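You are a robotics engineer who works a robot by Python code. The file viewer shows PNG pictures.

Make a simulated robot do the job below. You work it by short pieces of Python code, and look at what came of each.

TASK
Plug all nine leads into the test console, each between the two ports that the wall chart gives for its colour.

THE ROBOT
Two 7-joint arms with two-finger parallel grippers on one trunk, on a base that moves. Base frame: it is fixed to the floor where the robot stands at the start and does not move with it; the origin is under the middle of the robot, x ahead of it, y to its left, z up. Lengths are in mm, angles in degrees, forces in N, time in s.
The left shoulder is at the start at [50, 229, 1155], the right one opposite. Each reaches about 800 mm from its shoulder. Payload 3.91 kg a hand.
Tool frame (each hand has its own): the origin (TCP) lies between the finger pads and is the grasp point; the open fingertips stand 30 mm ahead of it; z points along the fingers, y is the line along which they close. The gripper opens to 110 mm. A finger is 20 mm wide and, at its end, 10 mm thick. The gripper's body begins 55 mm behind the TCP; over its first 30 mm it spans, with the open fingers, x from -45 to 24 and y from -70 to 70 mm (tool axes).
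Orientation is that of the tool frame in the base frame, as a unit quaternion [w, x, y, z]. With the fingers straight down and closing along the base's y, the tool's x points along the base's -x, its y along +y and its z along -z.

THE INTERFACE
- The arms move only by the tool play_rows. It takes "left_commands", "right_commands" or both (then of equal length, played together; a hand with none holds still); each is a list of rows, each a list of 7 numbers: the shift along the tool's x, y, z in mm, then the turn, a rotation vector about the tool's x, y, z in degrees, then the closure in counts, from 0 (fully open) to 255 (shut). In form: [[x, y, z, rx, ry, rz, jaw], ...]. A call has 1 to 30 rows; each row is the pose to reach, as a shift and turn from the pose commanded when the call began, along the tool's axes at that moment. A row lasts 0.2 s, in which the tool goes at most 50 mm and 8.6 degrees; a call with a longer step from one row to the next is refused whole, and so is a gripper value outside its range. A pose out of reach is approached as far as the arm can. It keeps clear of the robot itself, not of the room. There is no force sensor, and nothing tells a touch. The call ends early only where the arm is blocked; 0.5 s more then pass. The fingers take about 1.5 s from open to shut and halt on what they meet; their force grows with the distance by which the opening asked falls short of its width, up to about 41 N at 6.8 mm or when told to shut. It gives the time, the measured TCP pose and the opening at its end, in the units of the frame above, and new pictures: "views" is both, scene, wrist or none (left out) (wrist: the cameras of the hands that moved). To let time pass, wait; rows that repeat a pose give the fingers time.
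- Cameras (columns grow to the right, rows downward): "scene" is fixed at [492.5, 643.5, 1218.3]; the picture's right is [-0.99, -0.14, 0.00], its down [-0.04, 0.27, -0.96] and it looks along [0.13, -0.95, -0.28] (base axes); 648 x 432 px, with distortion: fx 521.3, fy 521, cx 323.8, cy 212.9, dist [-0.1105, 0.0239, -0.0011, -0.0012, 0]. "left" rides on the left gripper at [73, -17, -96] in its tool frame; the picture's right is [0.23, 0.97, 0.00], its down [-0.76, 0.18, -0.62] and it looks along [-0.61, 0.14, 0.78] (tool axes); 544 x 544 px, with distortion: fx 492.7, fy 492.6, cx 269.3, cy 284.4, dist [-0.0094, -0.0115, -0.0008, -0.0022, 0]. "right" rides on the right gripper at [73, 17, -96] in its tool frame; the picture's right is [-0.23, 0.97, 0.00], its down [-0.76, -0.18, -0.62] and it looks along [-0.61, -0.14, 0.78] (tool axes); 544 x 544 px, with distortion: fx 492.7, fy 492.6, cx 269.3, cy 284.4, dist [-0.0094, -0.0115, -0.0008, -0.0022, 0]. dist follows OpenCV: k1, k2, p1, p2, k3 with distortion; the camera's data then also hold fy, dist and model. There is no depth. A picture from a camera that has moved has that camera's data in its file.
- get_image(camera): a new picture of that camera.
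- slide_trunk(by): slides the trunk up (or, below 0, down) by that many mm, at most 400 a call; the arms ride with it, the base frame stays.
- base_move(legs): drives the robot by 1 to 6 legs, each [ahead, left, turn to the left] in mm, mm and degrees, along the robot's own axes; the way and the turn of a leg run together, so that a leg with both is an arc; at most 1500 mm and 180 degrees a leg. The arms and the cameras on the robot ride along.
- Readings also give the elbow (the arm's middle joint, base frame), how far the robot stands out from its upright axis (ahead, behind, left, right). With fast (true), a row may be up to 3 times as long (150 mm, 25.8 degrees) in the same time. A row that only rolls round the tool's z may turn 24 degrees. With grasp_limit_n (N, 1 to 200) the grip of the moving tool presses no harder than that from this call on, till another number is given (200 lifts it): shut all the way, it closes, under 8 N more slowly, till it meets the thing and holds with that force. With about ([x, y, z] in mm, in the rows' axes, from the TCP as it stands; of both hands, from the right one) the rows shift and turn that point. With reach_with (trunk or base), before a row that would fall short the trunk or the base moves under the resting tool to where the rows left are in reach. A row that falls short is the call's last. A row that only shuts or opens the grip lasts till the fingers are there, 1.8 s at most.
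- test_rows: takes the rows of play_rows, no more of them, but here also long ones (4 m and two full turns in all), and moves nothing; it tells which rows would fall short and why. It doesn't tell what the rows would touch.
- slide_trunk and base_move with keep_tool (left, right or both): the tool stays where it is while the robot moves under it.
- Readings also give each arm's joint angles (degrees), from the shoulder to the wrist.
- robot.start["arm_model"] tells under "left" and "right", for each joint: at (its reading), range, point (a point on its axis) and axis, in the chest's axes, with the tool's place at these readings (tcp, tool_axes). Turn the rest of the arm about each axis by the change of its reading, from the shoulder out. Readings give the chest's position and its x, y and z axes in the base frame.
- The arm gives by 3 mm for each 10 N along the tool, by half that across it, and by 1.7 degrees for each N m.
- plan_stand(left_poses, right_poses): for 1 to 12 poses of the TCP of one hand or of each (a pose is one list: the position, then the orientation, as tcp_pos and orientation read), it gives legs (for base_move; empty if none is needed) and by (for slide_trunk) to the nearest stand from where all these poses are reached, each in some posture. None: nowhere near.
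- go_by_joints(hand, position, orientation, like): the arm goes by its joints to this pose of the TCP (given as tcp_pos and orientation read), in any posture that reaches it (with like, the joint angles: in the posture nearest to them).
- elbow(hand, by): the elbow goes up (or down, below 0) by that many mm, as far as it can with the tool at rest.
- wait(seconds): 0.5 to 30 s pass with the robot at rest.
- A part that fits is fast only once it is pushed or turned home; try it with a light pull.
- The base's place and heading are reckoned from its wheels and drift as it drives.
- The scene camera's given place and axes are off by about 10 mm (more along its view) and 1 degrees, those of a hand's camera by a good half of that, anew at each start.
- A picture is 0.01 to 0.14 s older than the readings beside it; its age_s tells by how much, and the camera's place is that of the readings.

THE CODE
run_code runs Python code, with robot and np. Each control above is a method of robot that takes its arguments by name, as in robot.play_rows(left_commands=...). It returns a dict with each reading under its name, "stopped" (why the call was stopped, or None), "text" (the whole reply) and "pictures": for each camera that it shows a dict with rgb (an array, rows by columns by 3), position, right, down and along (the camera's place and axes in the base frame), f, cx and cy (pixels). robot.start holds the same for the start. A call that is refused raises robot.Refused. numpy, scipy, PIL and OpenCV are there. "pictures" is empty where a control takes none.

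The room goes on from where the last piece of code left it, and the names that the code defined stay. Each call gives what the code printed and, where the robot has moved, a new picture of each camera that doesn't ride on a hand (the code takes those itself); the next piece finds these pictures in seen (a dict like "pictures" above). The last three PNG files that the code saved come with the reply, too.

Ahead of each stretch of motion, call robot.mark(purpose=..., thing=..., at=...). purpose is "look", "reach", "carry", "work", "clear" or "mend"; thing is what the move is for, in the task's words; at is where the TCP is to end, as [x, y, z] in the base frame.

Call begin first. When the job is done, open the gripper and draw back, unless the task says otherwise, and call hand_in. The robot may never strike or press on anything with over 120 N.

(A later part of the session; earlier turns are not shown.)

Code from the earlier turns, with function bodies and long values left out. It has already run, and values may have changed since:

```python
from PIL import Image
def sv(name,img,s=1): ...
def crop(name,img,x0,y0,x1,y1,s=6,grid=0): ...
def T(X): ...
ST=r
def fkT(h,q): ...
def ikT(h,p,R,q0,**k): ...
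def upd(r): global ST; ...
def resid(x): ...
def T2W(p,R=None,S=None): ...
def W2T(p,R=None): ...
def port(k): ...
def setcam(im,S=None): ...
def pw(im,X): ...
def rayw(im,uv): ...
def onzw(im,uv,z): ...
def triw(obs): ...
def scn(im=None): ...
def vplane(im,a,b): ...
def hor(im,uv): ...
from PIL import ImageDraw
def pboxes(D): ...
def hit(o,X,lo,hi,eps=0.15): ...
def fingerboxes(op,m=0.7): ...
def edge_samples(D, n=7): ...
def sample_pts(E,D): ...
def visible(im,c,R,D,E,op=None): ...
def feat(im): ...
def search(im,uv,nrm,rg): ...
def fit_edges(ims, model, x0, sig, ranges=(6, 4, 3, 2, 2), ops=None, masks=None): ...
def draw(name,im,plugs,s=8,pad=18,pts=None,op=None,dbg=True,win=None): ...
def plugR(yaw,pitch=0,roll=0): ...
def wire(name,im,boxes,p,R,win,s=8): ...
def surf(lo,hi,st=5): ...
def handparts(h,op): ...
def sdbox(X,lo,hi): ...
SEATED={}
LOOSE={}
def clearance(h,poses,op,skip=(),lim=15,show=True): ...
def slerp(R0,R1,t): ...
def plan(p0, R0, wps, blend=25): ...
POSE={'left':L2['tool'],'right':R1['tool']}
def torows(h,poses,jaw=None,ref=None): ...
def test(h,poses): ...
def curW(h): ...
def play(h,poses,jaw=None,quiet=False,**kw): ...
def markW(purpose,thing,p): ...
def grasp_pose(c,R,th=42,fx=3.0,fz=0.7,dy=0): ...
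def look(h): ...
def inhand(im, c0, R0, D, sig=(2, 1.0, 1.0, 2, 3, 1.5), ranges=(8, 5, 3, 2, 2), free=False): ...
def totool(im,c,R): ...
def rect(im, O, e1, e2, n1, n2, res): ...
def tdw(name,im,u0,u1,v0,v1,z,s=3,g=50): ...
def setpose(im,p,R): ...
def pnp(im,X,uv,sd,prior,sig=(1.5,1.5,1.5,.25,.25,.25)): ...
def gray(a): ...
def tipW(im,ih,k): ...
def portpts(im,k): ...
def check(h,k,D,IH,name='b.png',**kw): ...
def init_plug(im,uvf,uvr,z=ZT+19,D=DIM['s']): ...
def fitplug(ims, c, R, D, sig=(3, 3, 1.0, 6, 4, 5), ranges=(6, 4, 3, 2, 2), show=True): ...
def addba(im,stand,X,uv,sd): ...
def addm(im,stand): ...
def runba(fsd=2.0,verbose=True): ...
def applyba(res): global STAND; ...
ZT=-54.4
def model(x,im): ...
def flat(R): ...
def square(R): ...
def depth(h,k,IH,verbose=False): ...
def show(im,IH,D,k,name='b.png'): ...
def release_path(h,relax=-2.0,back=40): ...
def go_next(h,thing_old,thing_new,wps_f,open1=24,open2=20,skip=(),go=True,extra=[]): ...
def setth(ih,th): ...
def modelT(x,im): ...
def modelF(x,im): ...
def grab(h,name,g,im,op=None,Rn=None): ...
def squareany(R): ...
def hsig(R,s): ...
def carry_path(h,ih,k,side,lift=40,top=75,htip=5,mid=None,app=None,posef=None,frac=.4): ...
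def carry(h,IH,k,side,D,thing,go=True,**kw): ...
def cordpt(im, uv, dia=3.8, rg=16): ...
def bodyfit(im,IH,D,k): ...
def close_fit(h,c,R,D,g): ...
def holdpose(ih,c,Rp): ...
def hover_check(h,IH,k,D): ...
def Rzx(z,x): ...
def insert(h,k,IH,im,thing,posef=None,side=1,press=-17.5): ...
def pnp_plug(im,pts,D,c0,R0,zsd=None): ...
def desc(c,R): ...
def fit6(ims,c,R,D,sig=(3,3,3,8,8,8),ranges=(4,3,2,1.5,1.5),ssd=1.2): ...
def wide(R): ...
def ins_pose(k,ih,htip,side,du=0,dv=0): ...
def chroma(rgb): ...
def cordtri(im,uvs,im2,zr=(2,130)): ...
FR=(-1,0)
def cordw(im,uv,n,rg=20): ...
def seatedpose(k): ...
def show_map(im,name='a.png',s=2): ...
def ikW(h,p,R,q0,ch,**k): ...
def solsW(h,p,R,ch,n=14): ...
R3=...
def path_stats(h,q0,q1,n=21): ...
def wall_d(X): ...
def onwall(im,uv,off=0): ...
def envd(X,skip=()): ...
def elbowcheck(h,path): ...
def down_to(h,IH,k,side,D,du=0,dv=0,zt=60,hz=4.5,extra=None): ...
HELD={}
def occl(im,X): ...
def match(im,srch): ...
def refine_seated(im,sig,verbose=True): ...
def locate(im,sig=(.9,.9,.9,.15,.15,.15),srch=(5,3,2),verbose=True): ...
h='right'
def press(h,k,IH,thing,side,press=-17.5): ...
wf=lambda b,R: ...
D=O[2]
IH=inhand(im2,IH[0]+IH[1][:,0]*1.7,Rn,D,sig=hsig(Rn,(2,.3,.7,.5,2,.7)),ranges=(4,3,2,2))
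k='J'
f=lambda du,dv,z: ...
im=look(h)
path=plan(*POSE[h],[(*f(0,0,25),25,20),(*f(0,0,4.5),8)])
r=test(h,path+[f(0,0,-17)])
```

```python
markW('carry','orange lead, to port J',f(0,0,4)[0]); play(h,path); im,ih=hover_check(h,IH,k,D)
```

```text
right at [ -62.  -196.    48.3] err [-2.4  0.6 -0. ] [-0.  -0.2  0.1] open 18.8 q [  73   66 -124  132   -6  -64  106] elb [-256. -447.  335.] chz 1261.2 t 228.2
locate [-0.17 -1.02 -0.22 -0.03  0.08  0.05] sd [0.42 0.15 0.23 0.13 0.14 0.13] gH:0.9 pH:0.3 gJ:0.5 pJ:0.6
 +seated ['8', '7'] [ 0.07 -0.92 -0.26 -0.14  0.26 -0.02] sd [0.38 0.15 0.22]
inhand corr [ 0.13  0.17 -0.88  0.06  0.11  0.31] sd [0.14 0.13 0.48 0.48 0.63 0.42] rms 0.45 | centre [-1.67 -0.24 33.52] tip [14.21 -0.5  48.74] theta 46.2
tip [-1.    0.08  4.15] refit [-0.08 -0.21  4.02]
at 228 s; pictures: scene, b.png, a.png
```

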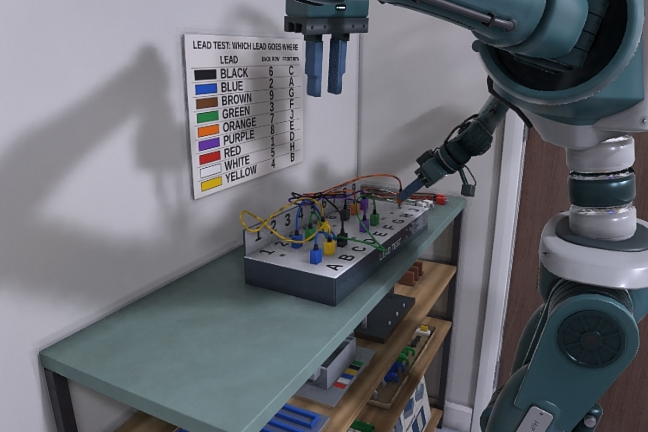

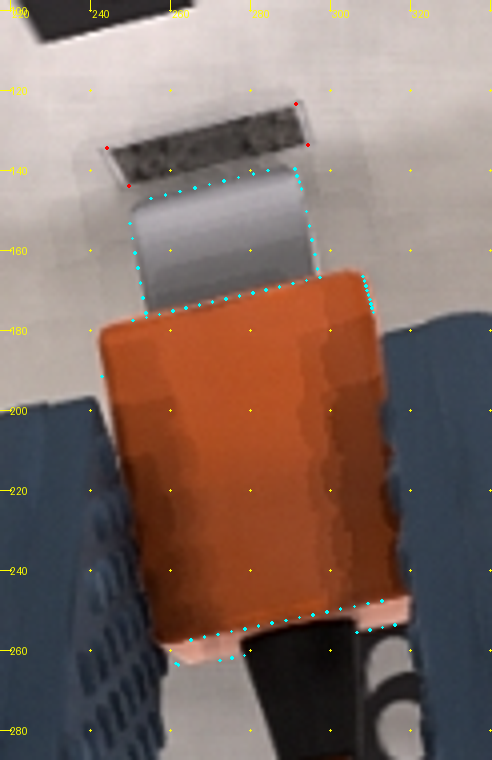

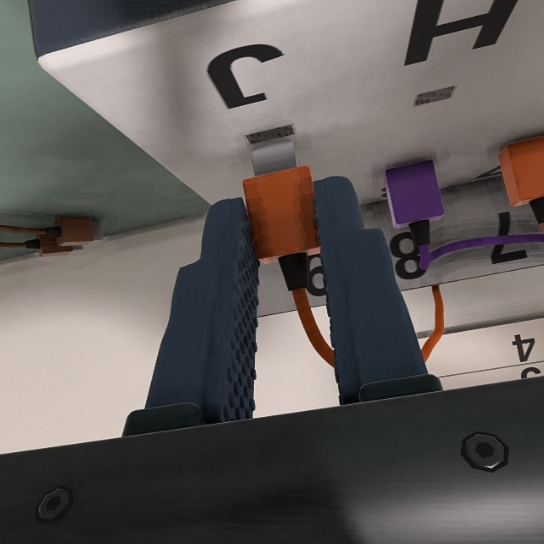

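```python
IH=(0.15*IH[0]+0.85*ih[0],slerp(IH[1],ih[1],0.5)); HELD[h]=(IH,D)
ok,im=insert(h,k,IH,im,'orange lead',side=FR); show(im,IH,D,k); sv('a.png',im['rgb'],1.3)
```

```text
tip [ 0.59  0.39 -2.08] cmd [-0. -0. -5.] nfeat 3 open 18.8
  tip [ 0.24  0.03 -9.94] cmd [ -0.   -0.  -17.5] nfeat 3 open 18.8
  tip [  0.24   0.06 -10.  ] cmd [-0.   -0.   -7.94] nfeat 3 open 18.8
HOLDS
at 231 s; pictures: scene, b.png, a.png
```

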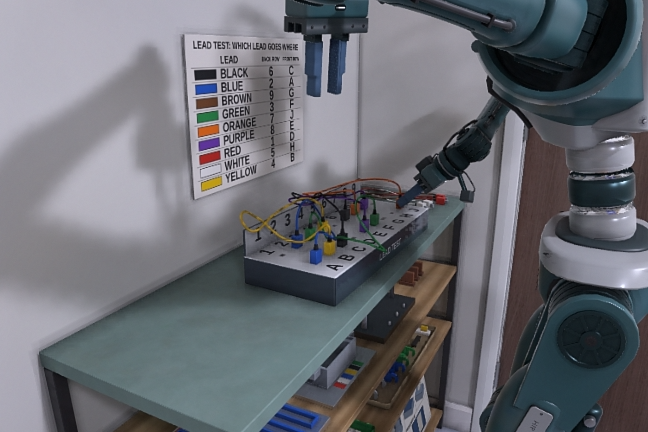

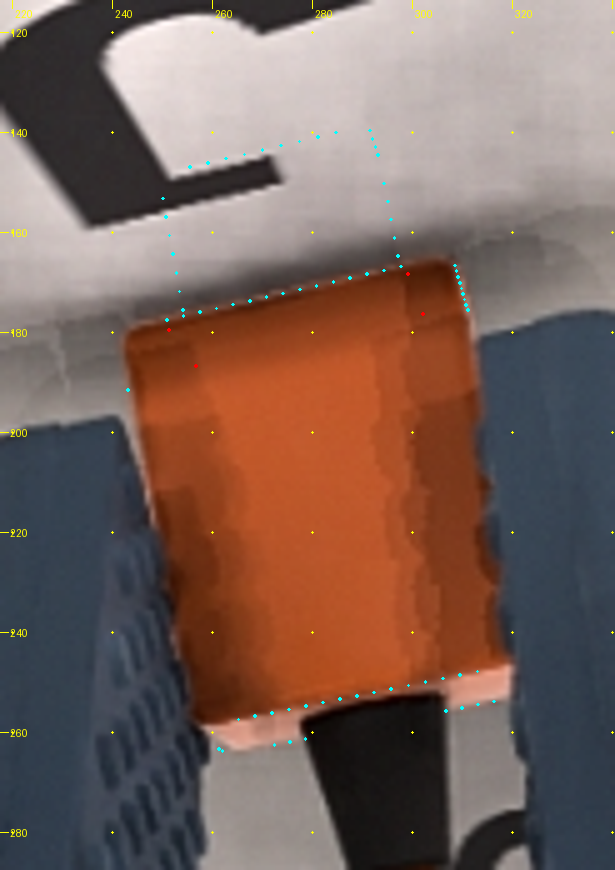

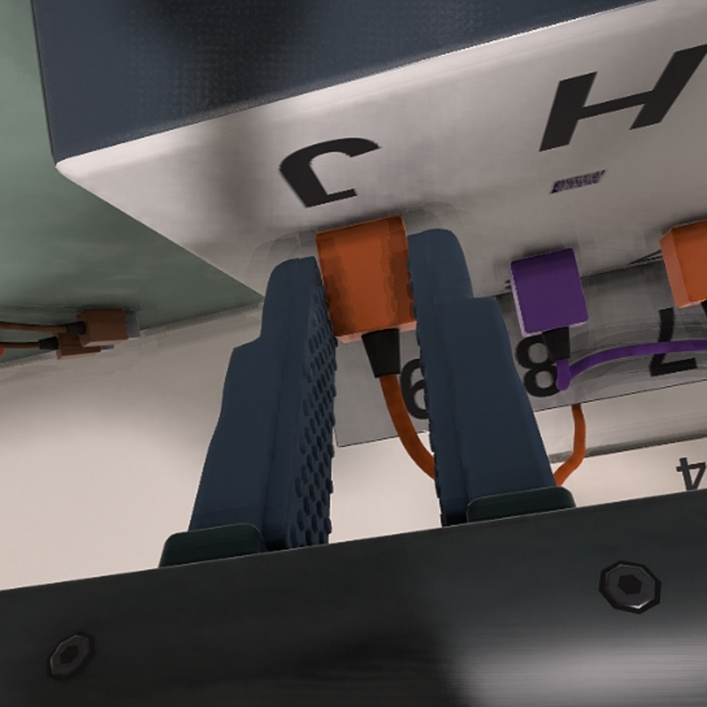

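```python
SEATED['J']='orange'
import time
from scipy.spatial import cKDTree
from scipy.interpolate import splprep,splev
def px2w(L): L=np.array(L,float); return np.c_[250-L[:,1]/2.6,-180-L[:,0]/2.6]
CW=px2w([(565,652),(600,570),(625,490),(640,420),(660,385),(695,315),(710,255),(742,190),(765,140),(800,122),(850,132),(875,175),(872,235),(835,300),(800,365),(775,440),(745,495),(700,560),(650,675)])
CR=px2w([(755,722),(757,600),(758,520),(765,455),(750,400),(730,335),(730,260),(735,190),(755,135),(800,112),(845,135),(856,200),(860,260),(872,320),(870,420),(860,490),(845,560),(840,690)])
CN=px2w([(557,235),(610,315),(660,395),(700,465),(745,510),(785,575),(830,650),(870,690),(920,706),(968,685),(978,640),(960,580),(920,520),(870,455),(815,370),(760,315),(715,262),(643,177)])
for C in (CW,CR,CN): print(np.linalg.norm(np.diff(C,axis=0),axis=1).sum())
tdw('a.png',R3,120,240,-540,-430,ZT+4,s=8,g=20); tdw('b.png',R3,-40,160,-560,-420,ZT+4,s=5,g=20)
s=scn(); crop('c.png',np.clip(s['rgb']*1.3,0,255),230,150,480,290,4,0)
```

```text
479.77314014364714
483.4046902577869
493.3129950145905
at 231 s; pictures: a.png, b.png, c.png
```

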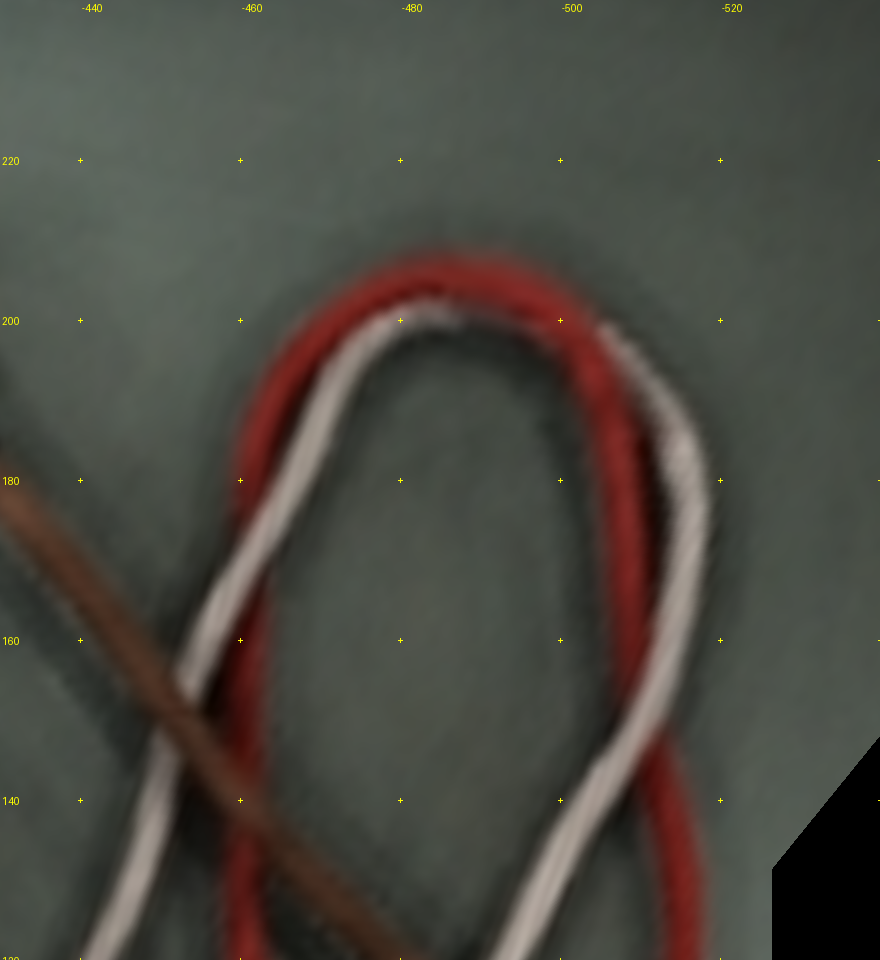

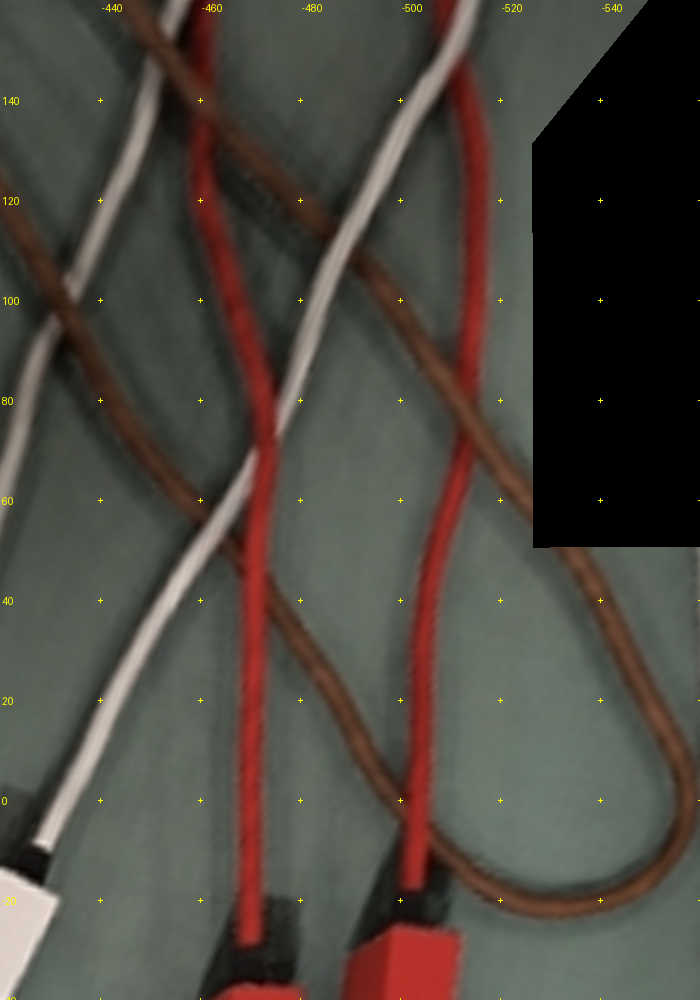

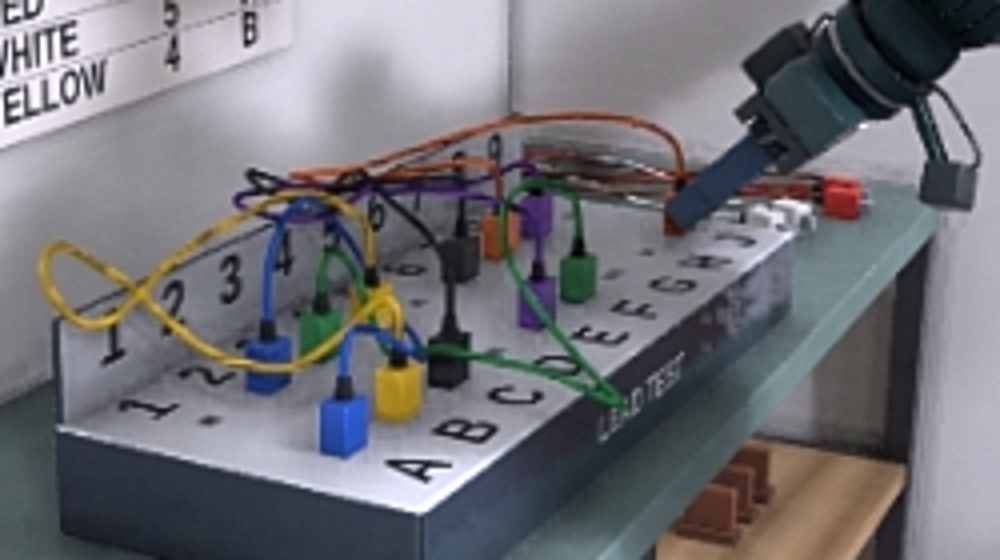

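```python
NC=49; NN=NC+6   # per lead: tip, body front, body rear, cord..., body rear, body front, tip
XS=[('N','W',(99,-433)),('N','W',(150,-452)),('W','R',(172,-461)),('R','W',(201,-498)),('W','R',(148,-510)),('W','N',(111,-489)),('R','W',(72,-473)),('W','N',(56,-462)),('R','N',(45,-470)),('N','R',(139,-460)),('N','R',(77,-513)),('R','N',(-5,-503))]
def mklead(C,nm,e1,e2):
    tck,_=splprep(C.T,s=4); P=np.array(splev(np.linspace(0,1,600),tck)).T; s=np.r_[0,np.cumsum(np.linalg.norm(np.diff(P,axis=0),axis=1))]
    si=np.linspace(0,s[-1],NC); P=np.c_[np.interp(si,s,P[:,0]),np.interp(si,s,P[:,1])]; z=2.2+6*np.exp(-si/30)+6*np.exp(-(s[-1]-si)/30)
    bump=np.zeros(NC)
    for a,b,x in XS:
        if a==nm: bump=np.maximum(bump,(11 if x in ((72,-473),(45,-470),(150,-452)) else 6)*np.exp(-(np.linalg.norm(P-x,axis=1)/16)**2))
    Q=np.c_[P,ZT+z+bump]
    def pl(q,n): a=LOOSE[n][1][:,0]*[1,1,0]; return [np.r_[(q+a*d)[:2],ZT+8.5] for d in (17,27,40)]
    return np.vstack([pl(Q[0],e1)[::-1],Q,pl(Q[-1],e2)])
X0=np.vstack([mklead(CW,'W','W1','W2'),mklead(CR,'R','R1','R2'),mklead(CN,'N','N1','N2')])
END={'W1':(0,1),'W2':(NN-1,-1),'R1':(NN,1),'R2':(2*NN-1,-1),'N1':(2*NN,1),'N2':(3*NN-1,-1)}
S0=np.concatenate([np.arange(NN-1)+i*NN for i in range(3)])
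Lseg=np.tile(np.r_[13,10,17,np.full(NC-1,10.05),17,10,13],3); Rseg=np.tile(np.r_[4,8.5,2.8,np.full(NC-1,2.15),2.8,8.5,4],3)
Rnode=np.tile(np.r_[4,8.5,8.5,np.full(NC,2.15),8.5,8.5,4],3)
def mkstatic():
    A=[];
    for k in ('5','6','7','8','E','F','J','C','4'):
        if k in SEATED: p=port(k); A+=[(p+[0,0,2],p+[0,0,16],8.5),(p+[0,0,16],p+[0,0,46],2.8)]
    A+=[(np.array([-35,-196,46.]),np.array([20,-175,72.]),2.2),(np.array([20,-175,72.]),np.array([100,-110,55.]),2.2),(np.array([35,-147,46.]),np.array([62,-100,56.]),2.2),(np.array([62,-100,56.]),np.array([90,20,55.]),2.2),(np.array([35,-98,46.]),np.array([90,-30,58.]),2.2)]
    return A
class Sim:
    def __init__(s,B,mu,EI,pm,X=None,mut=None):
        s.B=B;s.X=np.tile(X0 if X is None else X,(B,1,1)).astype(float);s.V=np.zeros_like(s.X);s.mu=np.array(mu,float);s.EI=np.array(EI,float);s.mut=s.mu if mut is None else np.array(mut,float)
        w=np.full((B,NN),0.2e-6*9810);w[:,[1,2,-2,-3]]=(np.array(pm)[:,None]/2)*1e-6*9810;s.w=np.tile(w,(1,3));s.m=np.maximum(s.w/9810,0.45e-6)
        s.kb=np.tile(np.r_[12,12,4,np.ones(NC-2),4,12,12],3);s.fix=np.zeros((B,3*NN),bool);s.T=s.X.copy();s.hist={};s.Tmax=np.zeros(B)
        A=mkstatic();s.SA=np.array([a[0] for a in A]);s.SB=np.array([a[1] for a in A]);s.SR=np.array([a[2] for a in A]);s.key=np.zeros(0,int);s.ft=np.zeros((0,3))
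    def pairs(s):
        B=s.B;M=(s.X[:,S0]+s.X[:,S0+1])/2;ns=len(S0);Mo=(M+np.arange(B)[:,None,None]*[0,0,2000.]).reshape(-1,3)
        p=cKDTree(Mo).query_pairs(33,output_type='ndarray');i,j=p[:,0]%ns,p[:,1]%ns;b=p[:,0]//ns
        d=np.linalg.norm(Mo[p[:,0]]-Mo[p[:,1]],axis=1);ok=((np.abs(S0[i]-S0[j])>3)|(S0[i]//NN!=S0[j]//NN))&(d<(Lseg[i]+Lseg[j])/2+Rseg[i]+Rseg[j]+4)
        i,j,b=i[ok],j[ok],b[ok];n=3*NN;a1=b*n+S0[i];a2=b*n+S0[j];rr=Rseg[i]+Rseg[j]
        dS=s.SB-s.SA;t=np.clip(((M[:,:,None]-s.SA)*dS).sum(-1)/(dS*dS).sum(-1),0,1);dd=np.linalg.norm(M[:,:,None]-s.SA-t[...,None]*dS,axis=-1)
        b2,i2,j2=np.nonzero(dd<(Lseg/2+Rseg)[None,:,None]+s.SR+4)
        s.a1=np.r_[a1,b2*n+S0[i2]];s.a2=np.r_[a2,B*n+2*j2];s.rr=np.r_[rr,Rseg[i2]+s.SR[j2]];s.pm=s.mu[np.r_[b,b2]]
        key=s.a1*100000+s.a2;ft=np.zeros((len(key),3));_,x,y=np.intersect1d(key,s.key,return_indices=True);ft[x]=s.ft[y];s.key=key;s.ft=ft
    def run(s,T,tf=None,dt=3e-4):
        B=s.B;n=3*NN;ST_=np.stack([s.SA,s.SB],1).reshape(-1,3);Z=np.zeros_like(ST_);ns=int(T/dt)
        for it in range(ns):
            if it%12==0: s.pairs()
            X,V=s.X,s.V;F=np.zeros_like(X);F[...,2]-=s.w
            X3=X.reshape(B,3,NN,3);F3=F.reshape(B,3,NN,3);V3=V.reshape(B,3,NN,3)
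            e=X3[:,:,1:]-X3[:,:,:-1];l=np.sqrt((e*e).sum(-1));t=e/l[...,None];dv=((V3[:,:,1:]-V3[:,:,:-1])*t).sum(-1)
            ten=1.6*(l-Lseg.reshape(3,-1))+1.2e-4*dv;f=ten[...,None]*t
            if it%50==0: s.Tmax=np.maximum(s.Tmax,np.median(np.sort(ten.reshape(B,-1),1)[:,-8:],1))
            kk=(s.EI[:,None,None]*s.kb.reshape(3,-1)/10)[...,None];c=(t[:,:,1:]*t[:,:,:-1]).sum(-1)[...,None]
            f[:,:,:-1]-=kk*(t[:,:,1:]-c*t[:,:,:-1])/l[:,:,:-1,None];f[:,:,1:]-=kk*(t[:,:,:-1]-c*t[:,:,1:])/l[:,:,1:,None]
            F3[:,:,:-1]+=f;F3[:,:,1:]-=f
            Xf=np.vstack([X.reshape(-1,3),ST_]);Vf=np.vstack([V.reshape(-1,3),Z]);p,q=Xf[s.a1],Xf[s.a2];d1=Xf[s.a1+1]-p;d2=Xf[s.a2+1]-q;r=p-q
            a=(d1*d1).sum(1);ee=(d2*d2).sum(1);ff=(d2*r).sum(1);cc=(d1*r).sum(1);bb=(d1*d2).sum(1)
            u=np.clip((bb*ff-cc*ee)/(a*ee-bb*bb+1e-3),0,1);v=np.clip((bb*u+ff)/ee,0,1);u=np.clip((bb*v-cc)/a,0,1)
            D=r+d1*u[:,None]-d2*v[:,None];dl=np.sqrt((D*D).sum(1))+1e-9;on=dl<s.rr;s.ft[~on]=0;I=np.nonzero(on)[0]
            if len(I):
                a1,a2,u,v=s.a1[I],s.a2[I],u[I,None],v[I,None];nn=D[I]/dl[I,None];vr=Vf[a1]*(1-u)+Vf[a1+1]*u-Vf[a2]*(1-v)-Vf[a2+1]*v;vn=(vr*nn).sum(1)
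                N=np.maximum(0.6*(s.rr[I]-dl[I])-8e-5*vn,0);ft=s.ft[I];ft=ft-(ft*nn).sum(1)[:,None]*nn-0.25*dt*(vr-vn[:,None]*nn);fm=np.sqrt((ft*ft).sum(1))+1e-12
                ft*=np.minimum(1,s.pm[I]*N/fm)[:,None];s.ft[I]=ft;fc=N[:,None]*nn+ft;idx=np.r_[a1,a1+1,a2,a2+1];val=np.vstack([fc*(1-u),fc*u,-fc*(1-v),-fc*v]);Ff=F.reshape(-1,3)
                for c_ in range(3): Ff[:,c_]+=np.bincount(idx,val[:,c_],len(Xf))[:B*n]
            V=(V+F/s.m[...,None]*dt)*(1-14*dt);Y=X+V*dt
            # table, walls, console, plate: project, with friction
            cor=np.zeros_like(Y);cor[...,2]=np.maximum(ZT+Rnode-Y[...,2],0)*((Y[...,0]>-108)&(Y[...,2]>ZT-8));cor[...,1]=np.maximum(-560+Rnode-Y[...,1],0);cor[...,0]=np.minimum(240-Rnode-Y[...,0],0)
            for lo,hi in (((-94,-235,-90),(94,235,0)),((84,-235,-10),(95,235,49))):
                dd=Y-np.clip(Y,lo,hi);dn=np.sqrt((dd*dd).sum(-1))+1e-9;cor+=dd*(np.maximum(Rnode+1.5-dn,0)/dn)[...,None]
            cn=np.sqrt((cor*cor).sum(-1))+1e-12;nn=cor/cn[...,None];st=V*dt;tt=st-(st*nn).sum(-1)[...,None]*nn;tn=np.sqrt((tt*tt).sum(-1))+1e-12
            Y=Y+cor-tt*np.minimum(1,s.mut[:,None]*cn/tn)[...,None]
            if tf is not None and it%4==0: Tn=tf(min(1,(it+4)/ns));s.dT=(Tn-X)/4
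            Y[s.fix]=X[s.fix]+(s.dT[s.fix] if tf is not None else 0)
            s.V=(Y-X)/dt;s.X=Y
    def move(s,moves,T=3.0):
        # moves: per run (plug,[(centre,axis)...]) or None
        tr=[]
        for b,mv in enumerate(moves):
            if mv is None: continue
            i0,sg=END[mv[0]];idx=i0+sg*np.arange(4);c=s.X[b,idx[1:3]].mean(0);a=s.X[b,idx[0]]-s.X[b,idx[3]];a/=np.linalg.norm(a)
            W=[(c,a),(c+[0,0,45],a)]+[(np.array(x,float),np.array(y,float)/np.linalg.norm(y)) for x,y in mv[1]];P=np.array([w[0] for w in W]);A=np.array([w[1] for w in W])
            ss=np.r_[0,np.cumsum(np.linalg.norm(np.diff(P,axis=0),axis=1)+40*np.linalg.norm(np.diff(A,axis=0),axis=1))];tr.append((b,idx,P,A,ss/ss[-1]));s.fix[b,idx]=True
        def tf(t):
            Tn=s.X.copy()
            for b,idx,P,A,ss in tr:
                i=min(np.searchsorted(ss,t,side='right')-1,len(ss)-2);f=(t-ss[i])/(ss[i+1]-ss[i]);a=A[i]*(1-f)+A[i+1]*f;a/=np.linalg.norm(a);Tn[b,idx]=P[i]*(1-f)+P[i+1]*f+np.array([18,5,-5,-22])[:,None]*a
            return Tn
        s.Tmax[:]=0;s.run(T,tf);s.run(0.25)
def simplot(name,Xs,labels,nc=3,sc=0.85):
    w,hh=int(640*sc),int(400*sc);I=Image.new('RGB',(w*nc,hh*int(np.ceil(len(Xs)/nc))),(90,115,100));dd=ImageDraw.Draw(I)
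    for n,(X,lb) in enumerate(zip(Xs,labels)):
        ox,oy=(n%nc)*w,(n//nc)*hh;f=lambda p:(ox+(75-p[1])*sc,oy+(250-p[0])*sc)
        dd.rectangle([*f((94,75)),*f((-94,-235))],fill=(150,150,155));dd.line([*f((90,75)),*f((90,-235))],fill=(60,60,60),width=3);dd.line([*f((-108,75)),*f((-108,-560))],fill=(0,0,0));dd.rectangle([ox,oy,ox+w,oy+hh],outline=(0,0,0))
        for k in 'DEFGHJ456789': x,y=f(port(k));dd.rectangle([x-7*sc,y-5*sc,x+7*sc,y+5*sc],fill=(40,40,120) if k in SEATED else (110,110,110))
        z=(X[S0,2]+X[S0+1,2])/2
        for i in np.argsort(z):
            a,b=X[S0[i]],X[S0[i]+1];col=[(245,245,240),(225,30,30),(130,70,30)][S0[i]//NN]
            if Rseg[i]==4: col=(170,190,230)
            m=(b-a)*0.12;dd.line([*f(a+m),*f(b-m)],fill=(0,0,0),width=int(2*Rseg[i]*sc+3));e=(b-a)*(0.6 if Rseg[i]>8 else 0.03);dd.line([*f(a-e),*f(b+e)],fill=col,width=max(2,int(2*Rseg[i]*sc)))
        for nm,(i0,sg) in END.items(): p=X[i0+sg];x,y=f(X[i0]);dd.text((x-8,y+2),'%s %d'%(nm,p[2]-ZT-8.5),fill=(255,255,0))
        dd.text((ox+4,oy+4),lb,fill=(255,255,255))
    I.save(name)
t0=time.time(); SM=Sim(2,[0.4,0.9],[25,25],[8,8]); SM.run(0.4); print(time.time()-t0); simplot('a.png',SM.X,['a','b'],2,1.3)
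```

```text
0.6367354393005371
at 231 s; pictures: a.png
```

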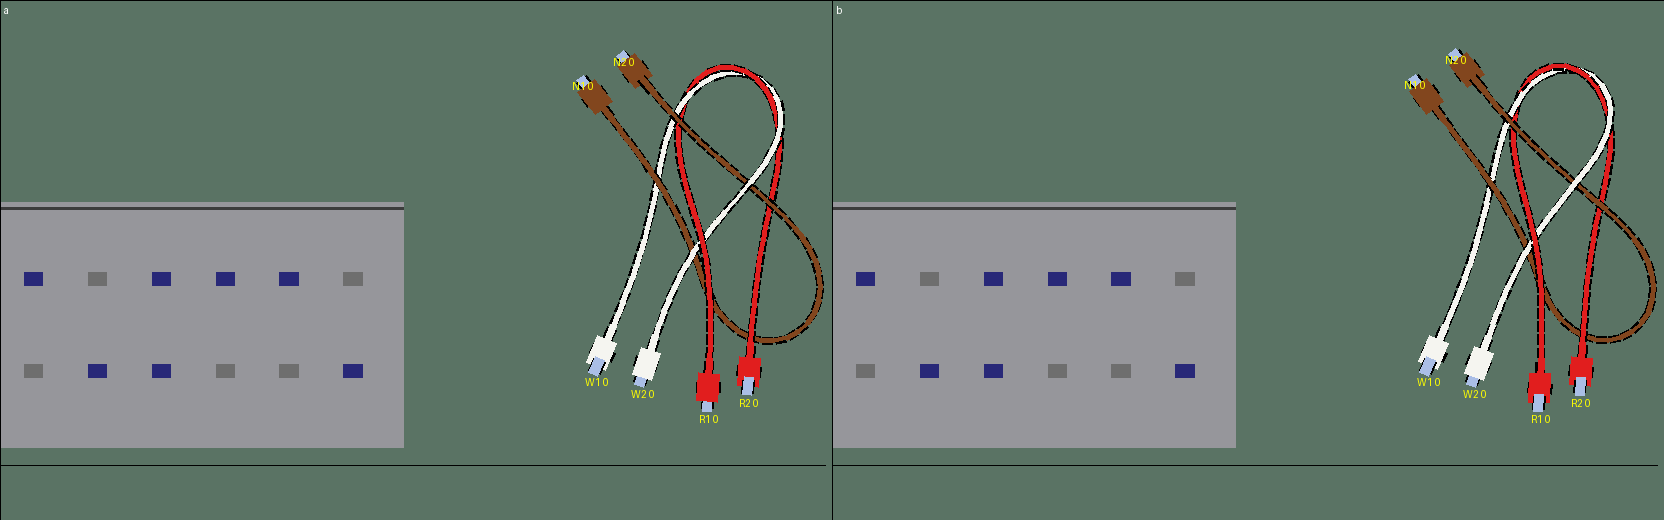

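```python
XR=SM.X[0].copy()
def toport(X,nm,k,via=None,zt=108):
    i0,sg=END[nm];c=X[i0+sg];a=X[i0]-X[i0+3*sg];a[2]=0;a/=np.linalg.norm(a);p=port(k);a1=np.array([0,-0.7,-0.7])
    am=a*0.3+[0,0,-0.8]
    w=[(np.r_[(c*0.75+p*0.25)[:2],zt-10],am)] if via is None else [(np.array(v,float),am) for v in via]
    return (nm,w+[(p+[0,-10,zt],[0,-0.4,-0.9]),(p+[0,0,60],[0,0,-1]),(p+[0,0,12],[0,0,-1])])
opts=[('N1','9'),('N2','9'),('N1','G'),('W1','H'),('W2','H'),('W1','5')]
t0=time.time(); SM=Sim(12,[0.4]*6+[0.9]*6,[25]*12,[8]*12,XR); SM.move([toport(XR,*o) for o in opts*2]); print(time.time()-t0,SM.Tmax.round(2))
simplot('a.png',SM.X[:6],[str(o)+' mu .4' for o in opts]); simplot('b.png',SM.X[6:],[str(o)+' mu .9' for o in opts])
```

```text
18.336783170700073 [0.12 0.12 0.19 0.16 0.17 0.27 0.18 0.22 0.32 0.25 0.32 0.52]
at 231 s; pictures: a.png, b.png
```

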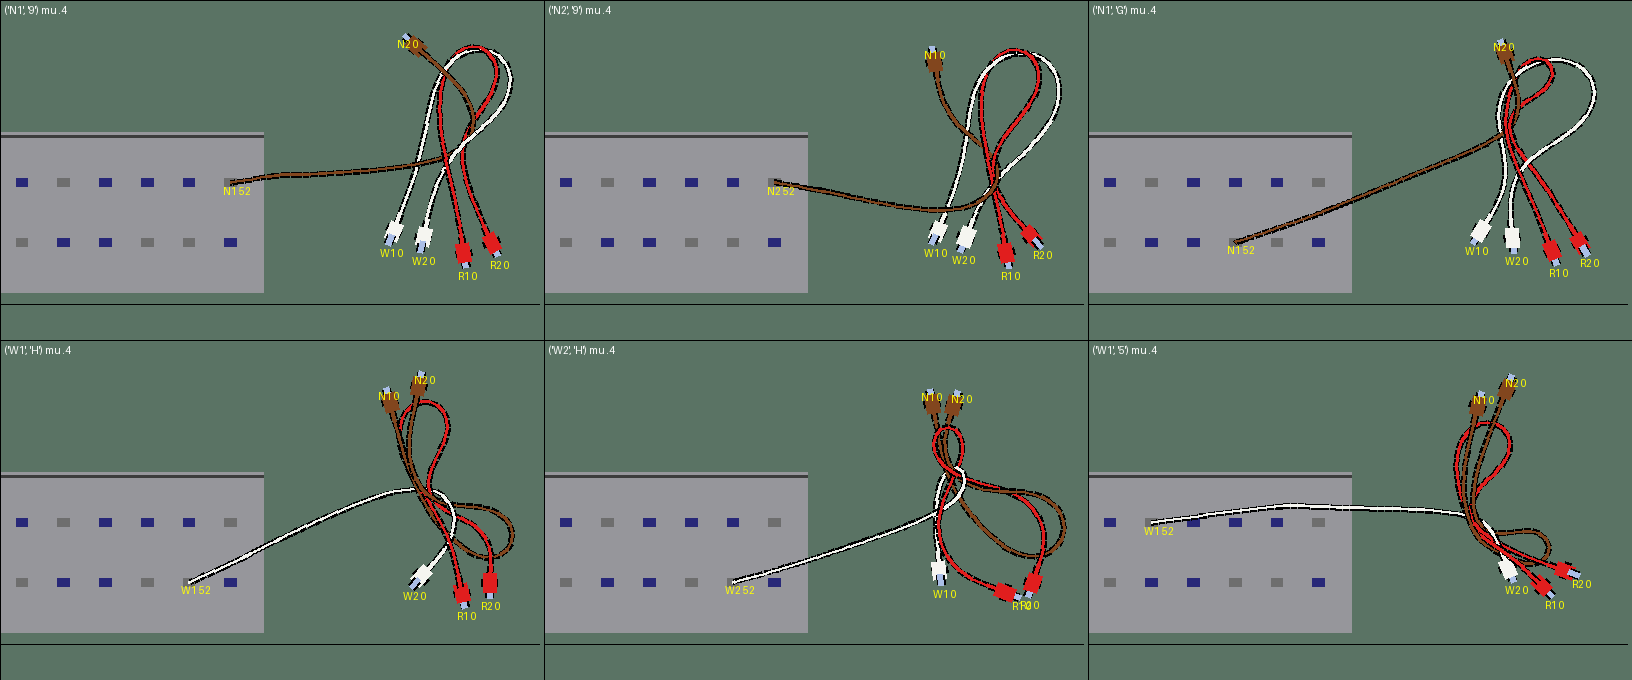

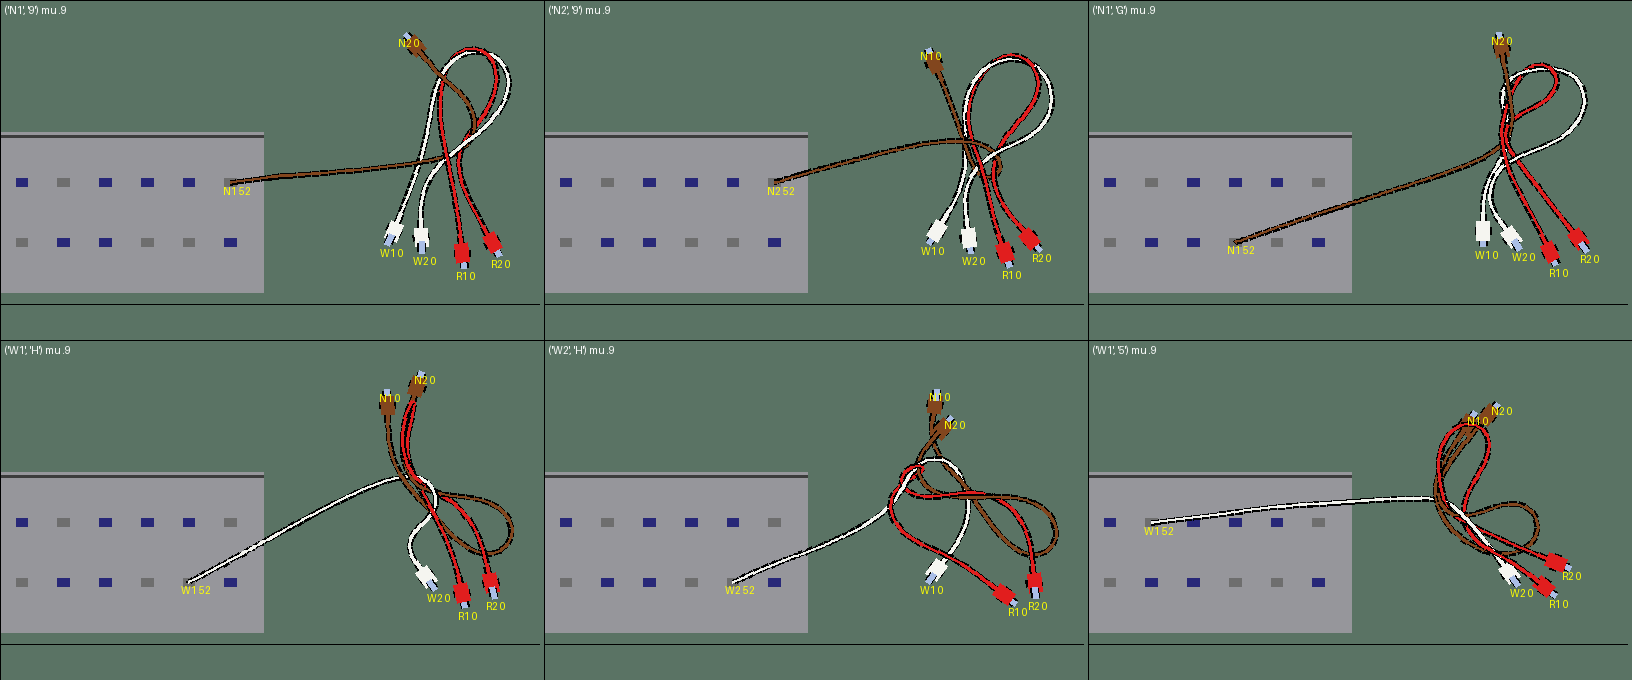

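```python
def fork(SM,idx):
    s=Sim(len(idx),SM.mu[idx],SM.EI[idx],[8]*len(idx)); s.X=SM.X[idx].copy(); s.fix=SM.fix[idx].copy(); return s
SM1=SM
o2=[(2,'N2','9'),(0,'N2','G'),(2,'W1','H'),(2,'W2','H'),(0,'W1','5'),(0,'W2','5')]
SM2=fork(SM1,[o[0] for o in o2]+[o[0]+6 for o in o2]); SM2.move([toport(SM2.X[i],*o[1:]) for i,o in enumerate(o2*2)]); print(SM2.Tmax.round(2))
simplot('a.png',SM2.X[:6],[str(opts[o[0]])+str(o[1:])+' mu .4' for o in o2]); simplot('b.png',SM2.X[6:],[str(opts[o[0]])+str(o[1:])+' mu .9' for o in o2])
```

```text
[0.19 0.19 0.18 0.22 0.29 0.27 0.3  0.3  0.31 0.22 0.55 0.37]
at 231 s; pictures: a.png, b.png
```

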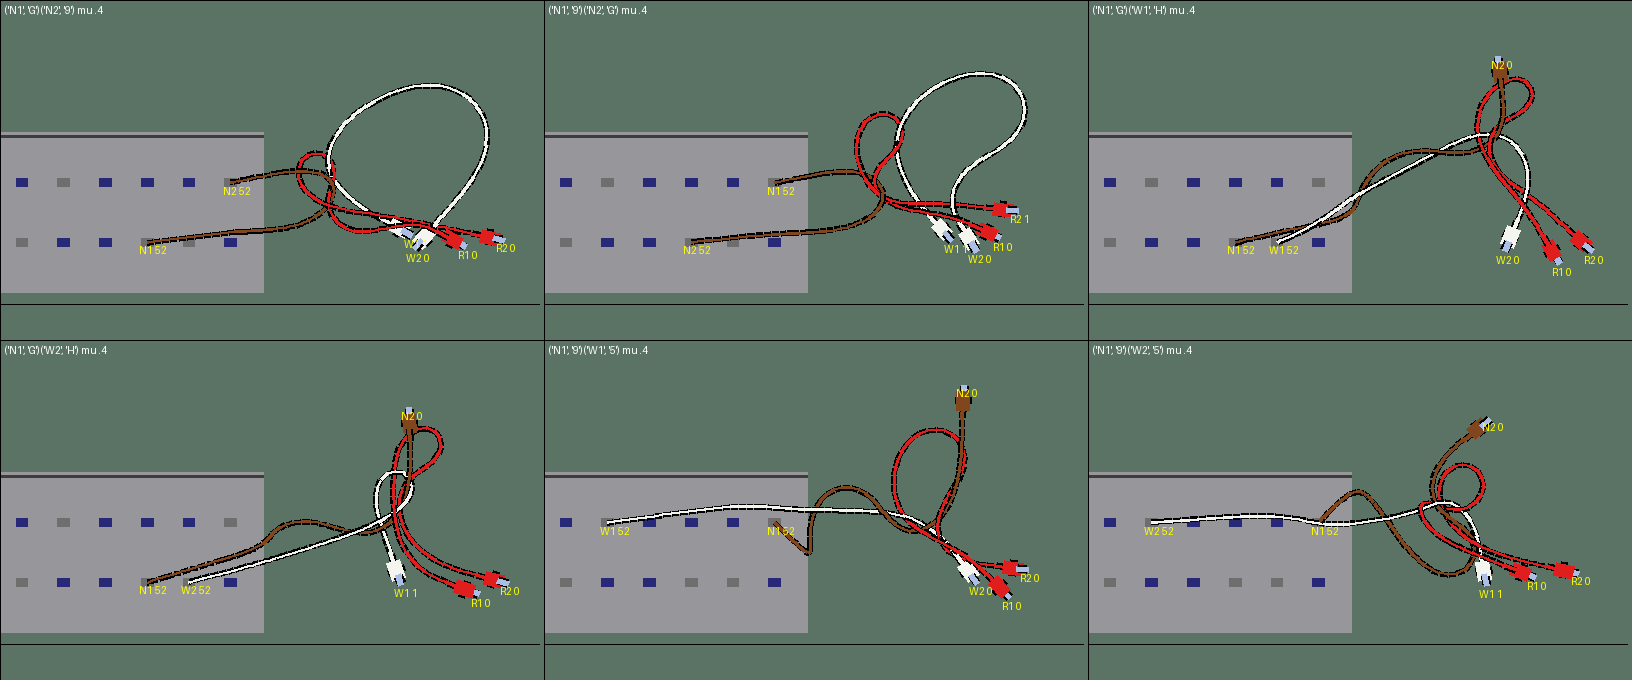

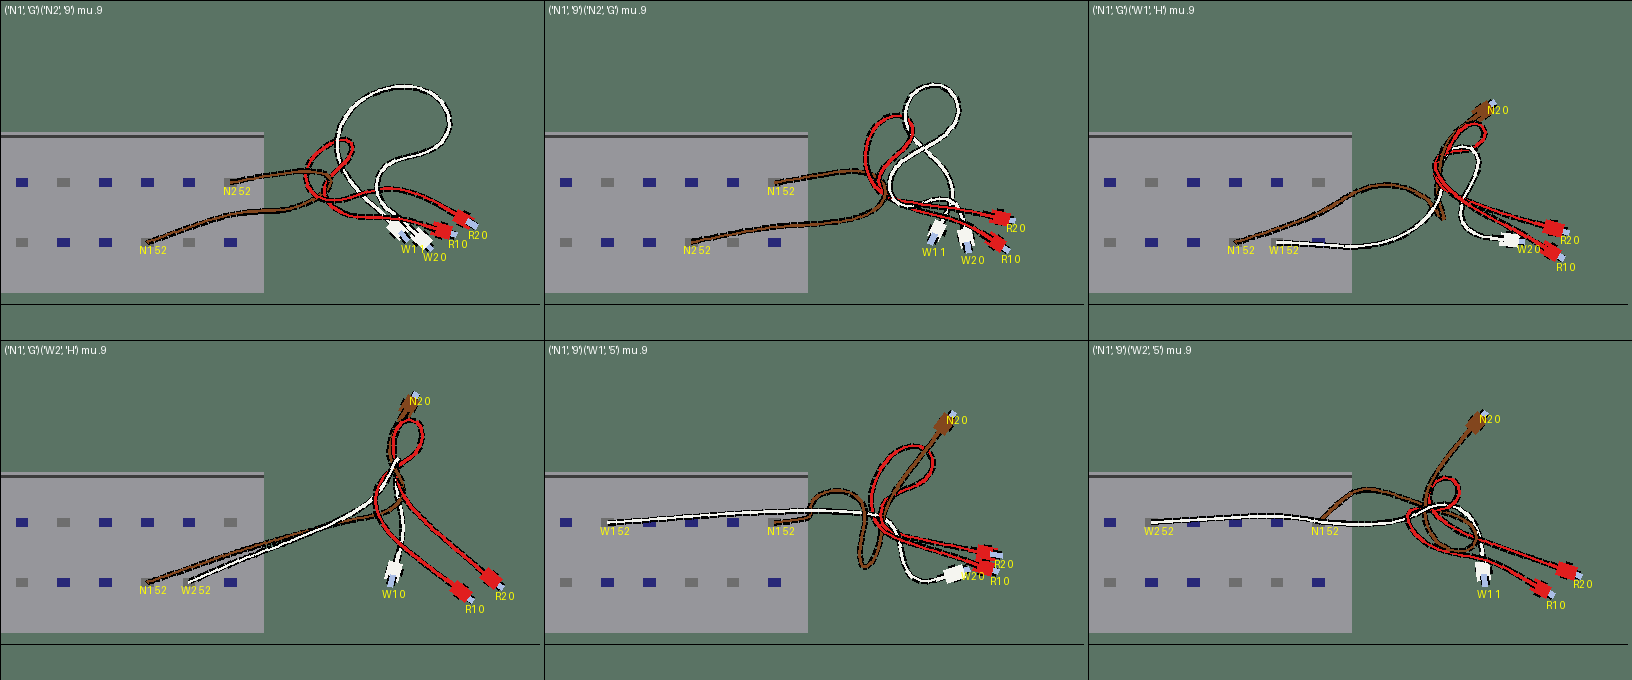

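```python
seqs=[[('W2','H'),('N2','G'),('W1','5'),('R1','D'),('R2','1')],
      [('W1','H'),('N2','G'),('W2','5'),('R2','D'),('R1','1')],
      [('N2','G'),('W2','H'),('W1','5'),('R2','D'),('R1','1')],
      [('W2','H'),('W1','5'),('N2','G'),('R2','D'),('R1','1')]]
SM3=fork(SM1,[0]*4+[6]*4); HIS=[]; TM=[]
for st in range(3):
    SM3.move([toport(SM3.X[i],*q[st]) for i,q in enumerate(seqs*2)]); HIS.append(SM3.X.copy()); TM.append(SM3.Tmax.round(2)); print(TM[-1])
for nm,off in (('a.png',0),('b.png',4)):
    simplot(nm,[HIS[st][off+i] for i in range(4) for st in range(3)],[str(seqs[i][:st+1]) for i in range(4) for st in range(3)],3,0.8)
```

```text
[0.19 0.16 0.19 0.19 0.18 0.25 0.3  0.18]
[0.17 0.15 0.09 0.45 0.23 0.25 0.22 1.55]
[0.43 0.32 0.39 0.29 1.24 0.48 0.29 1.25]
at 231 s; pictures: a.png, b.png
```

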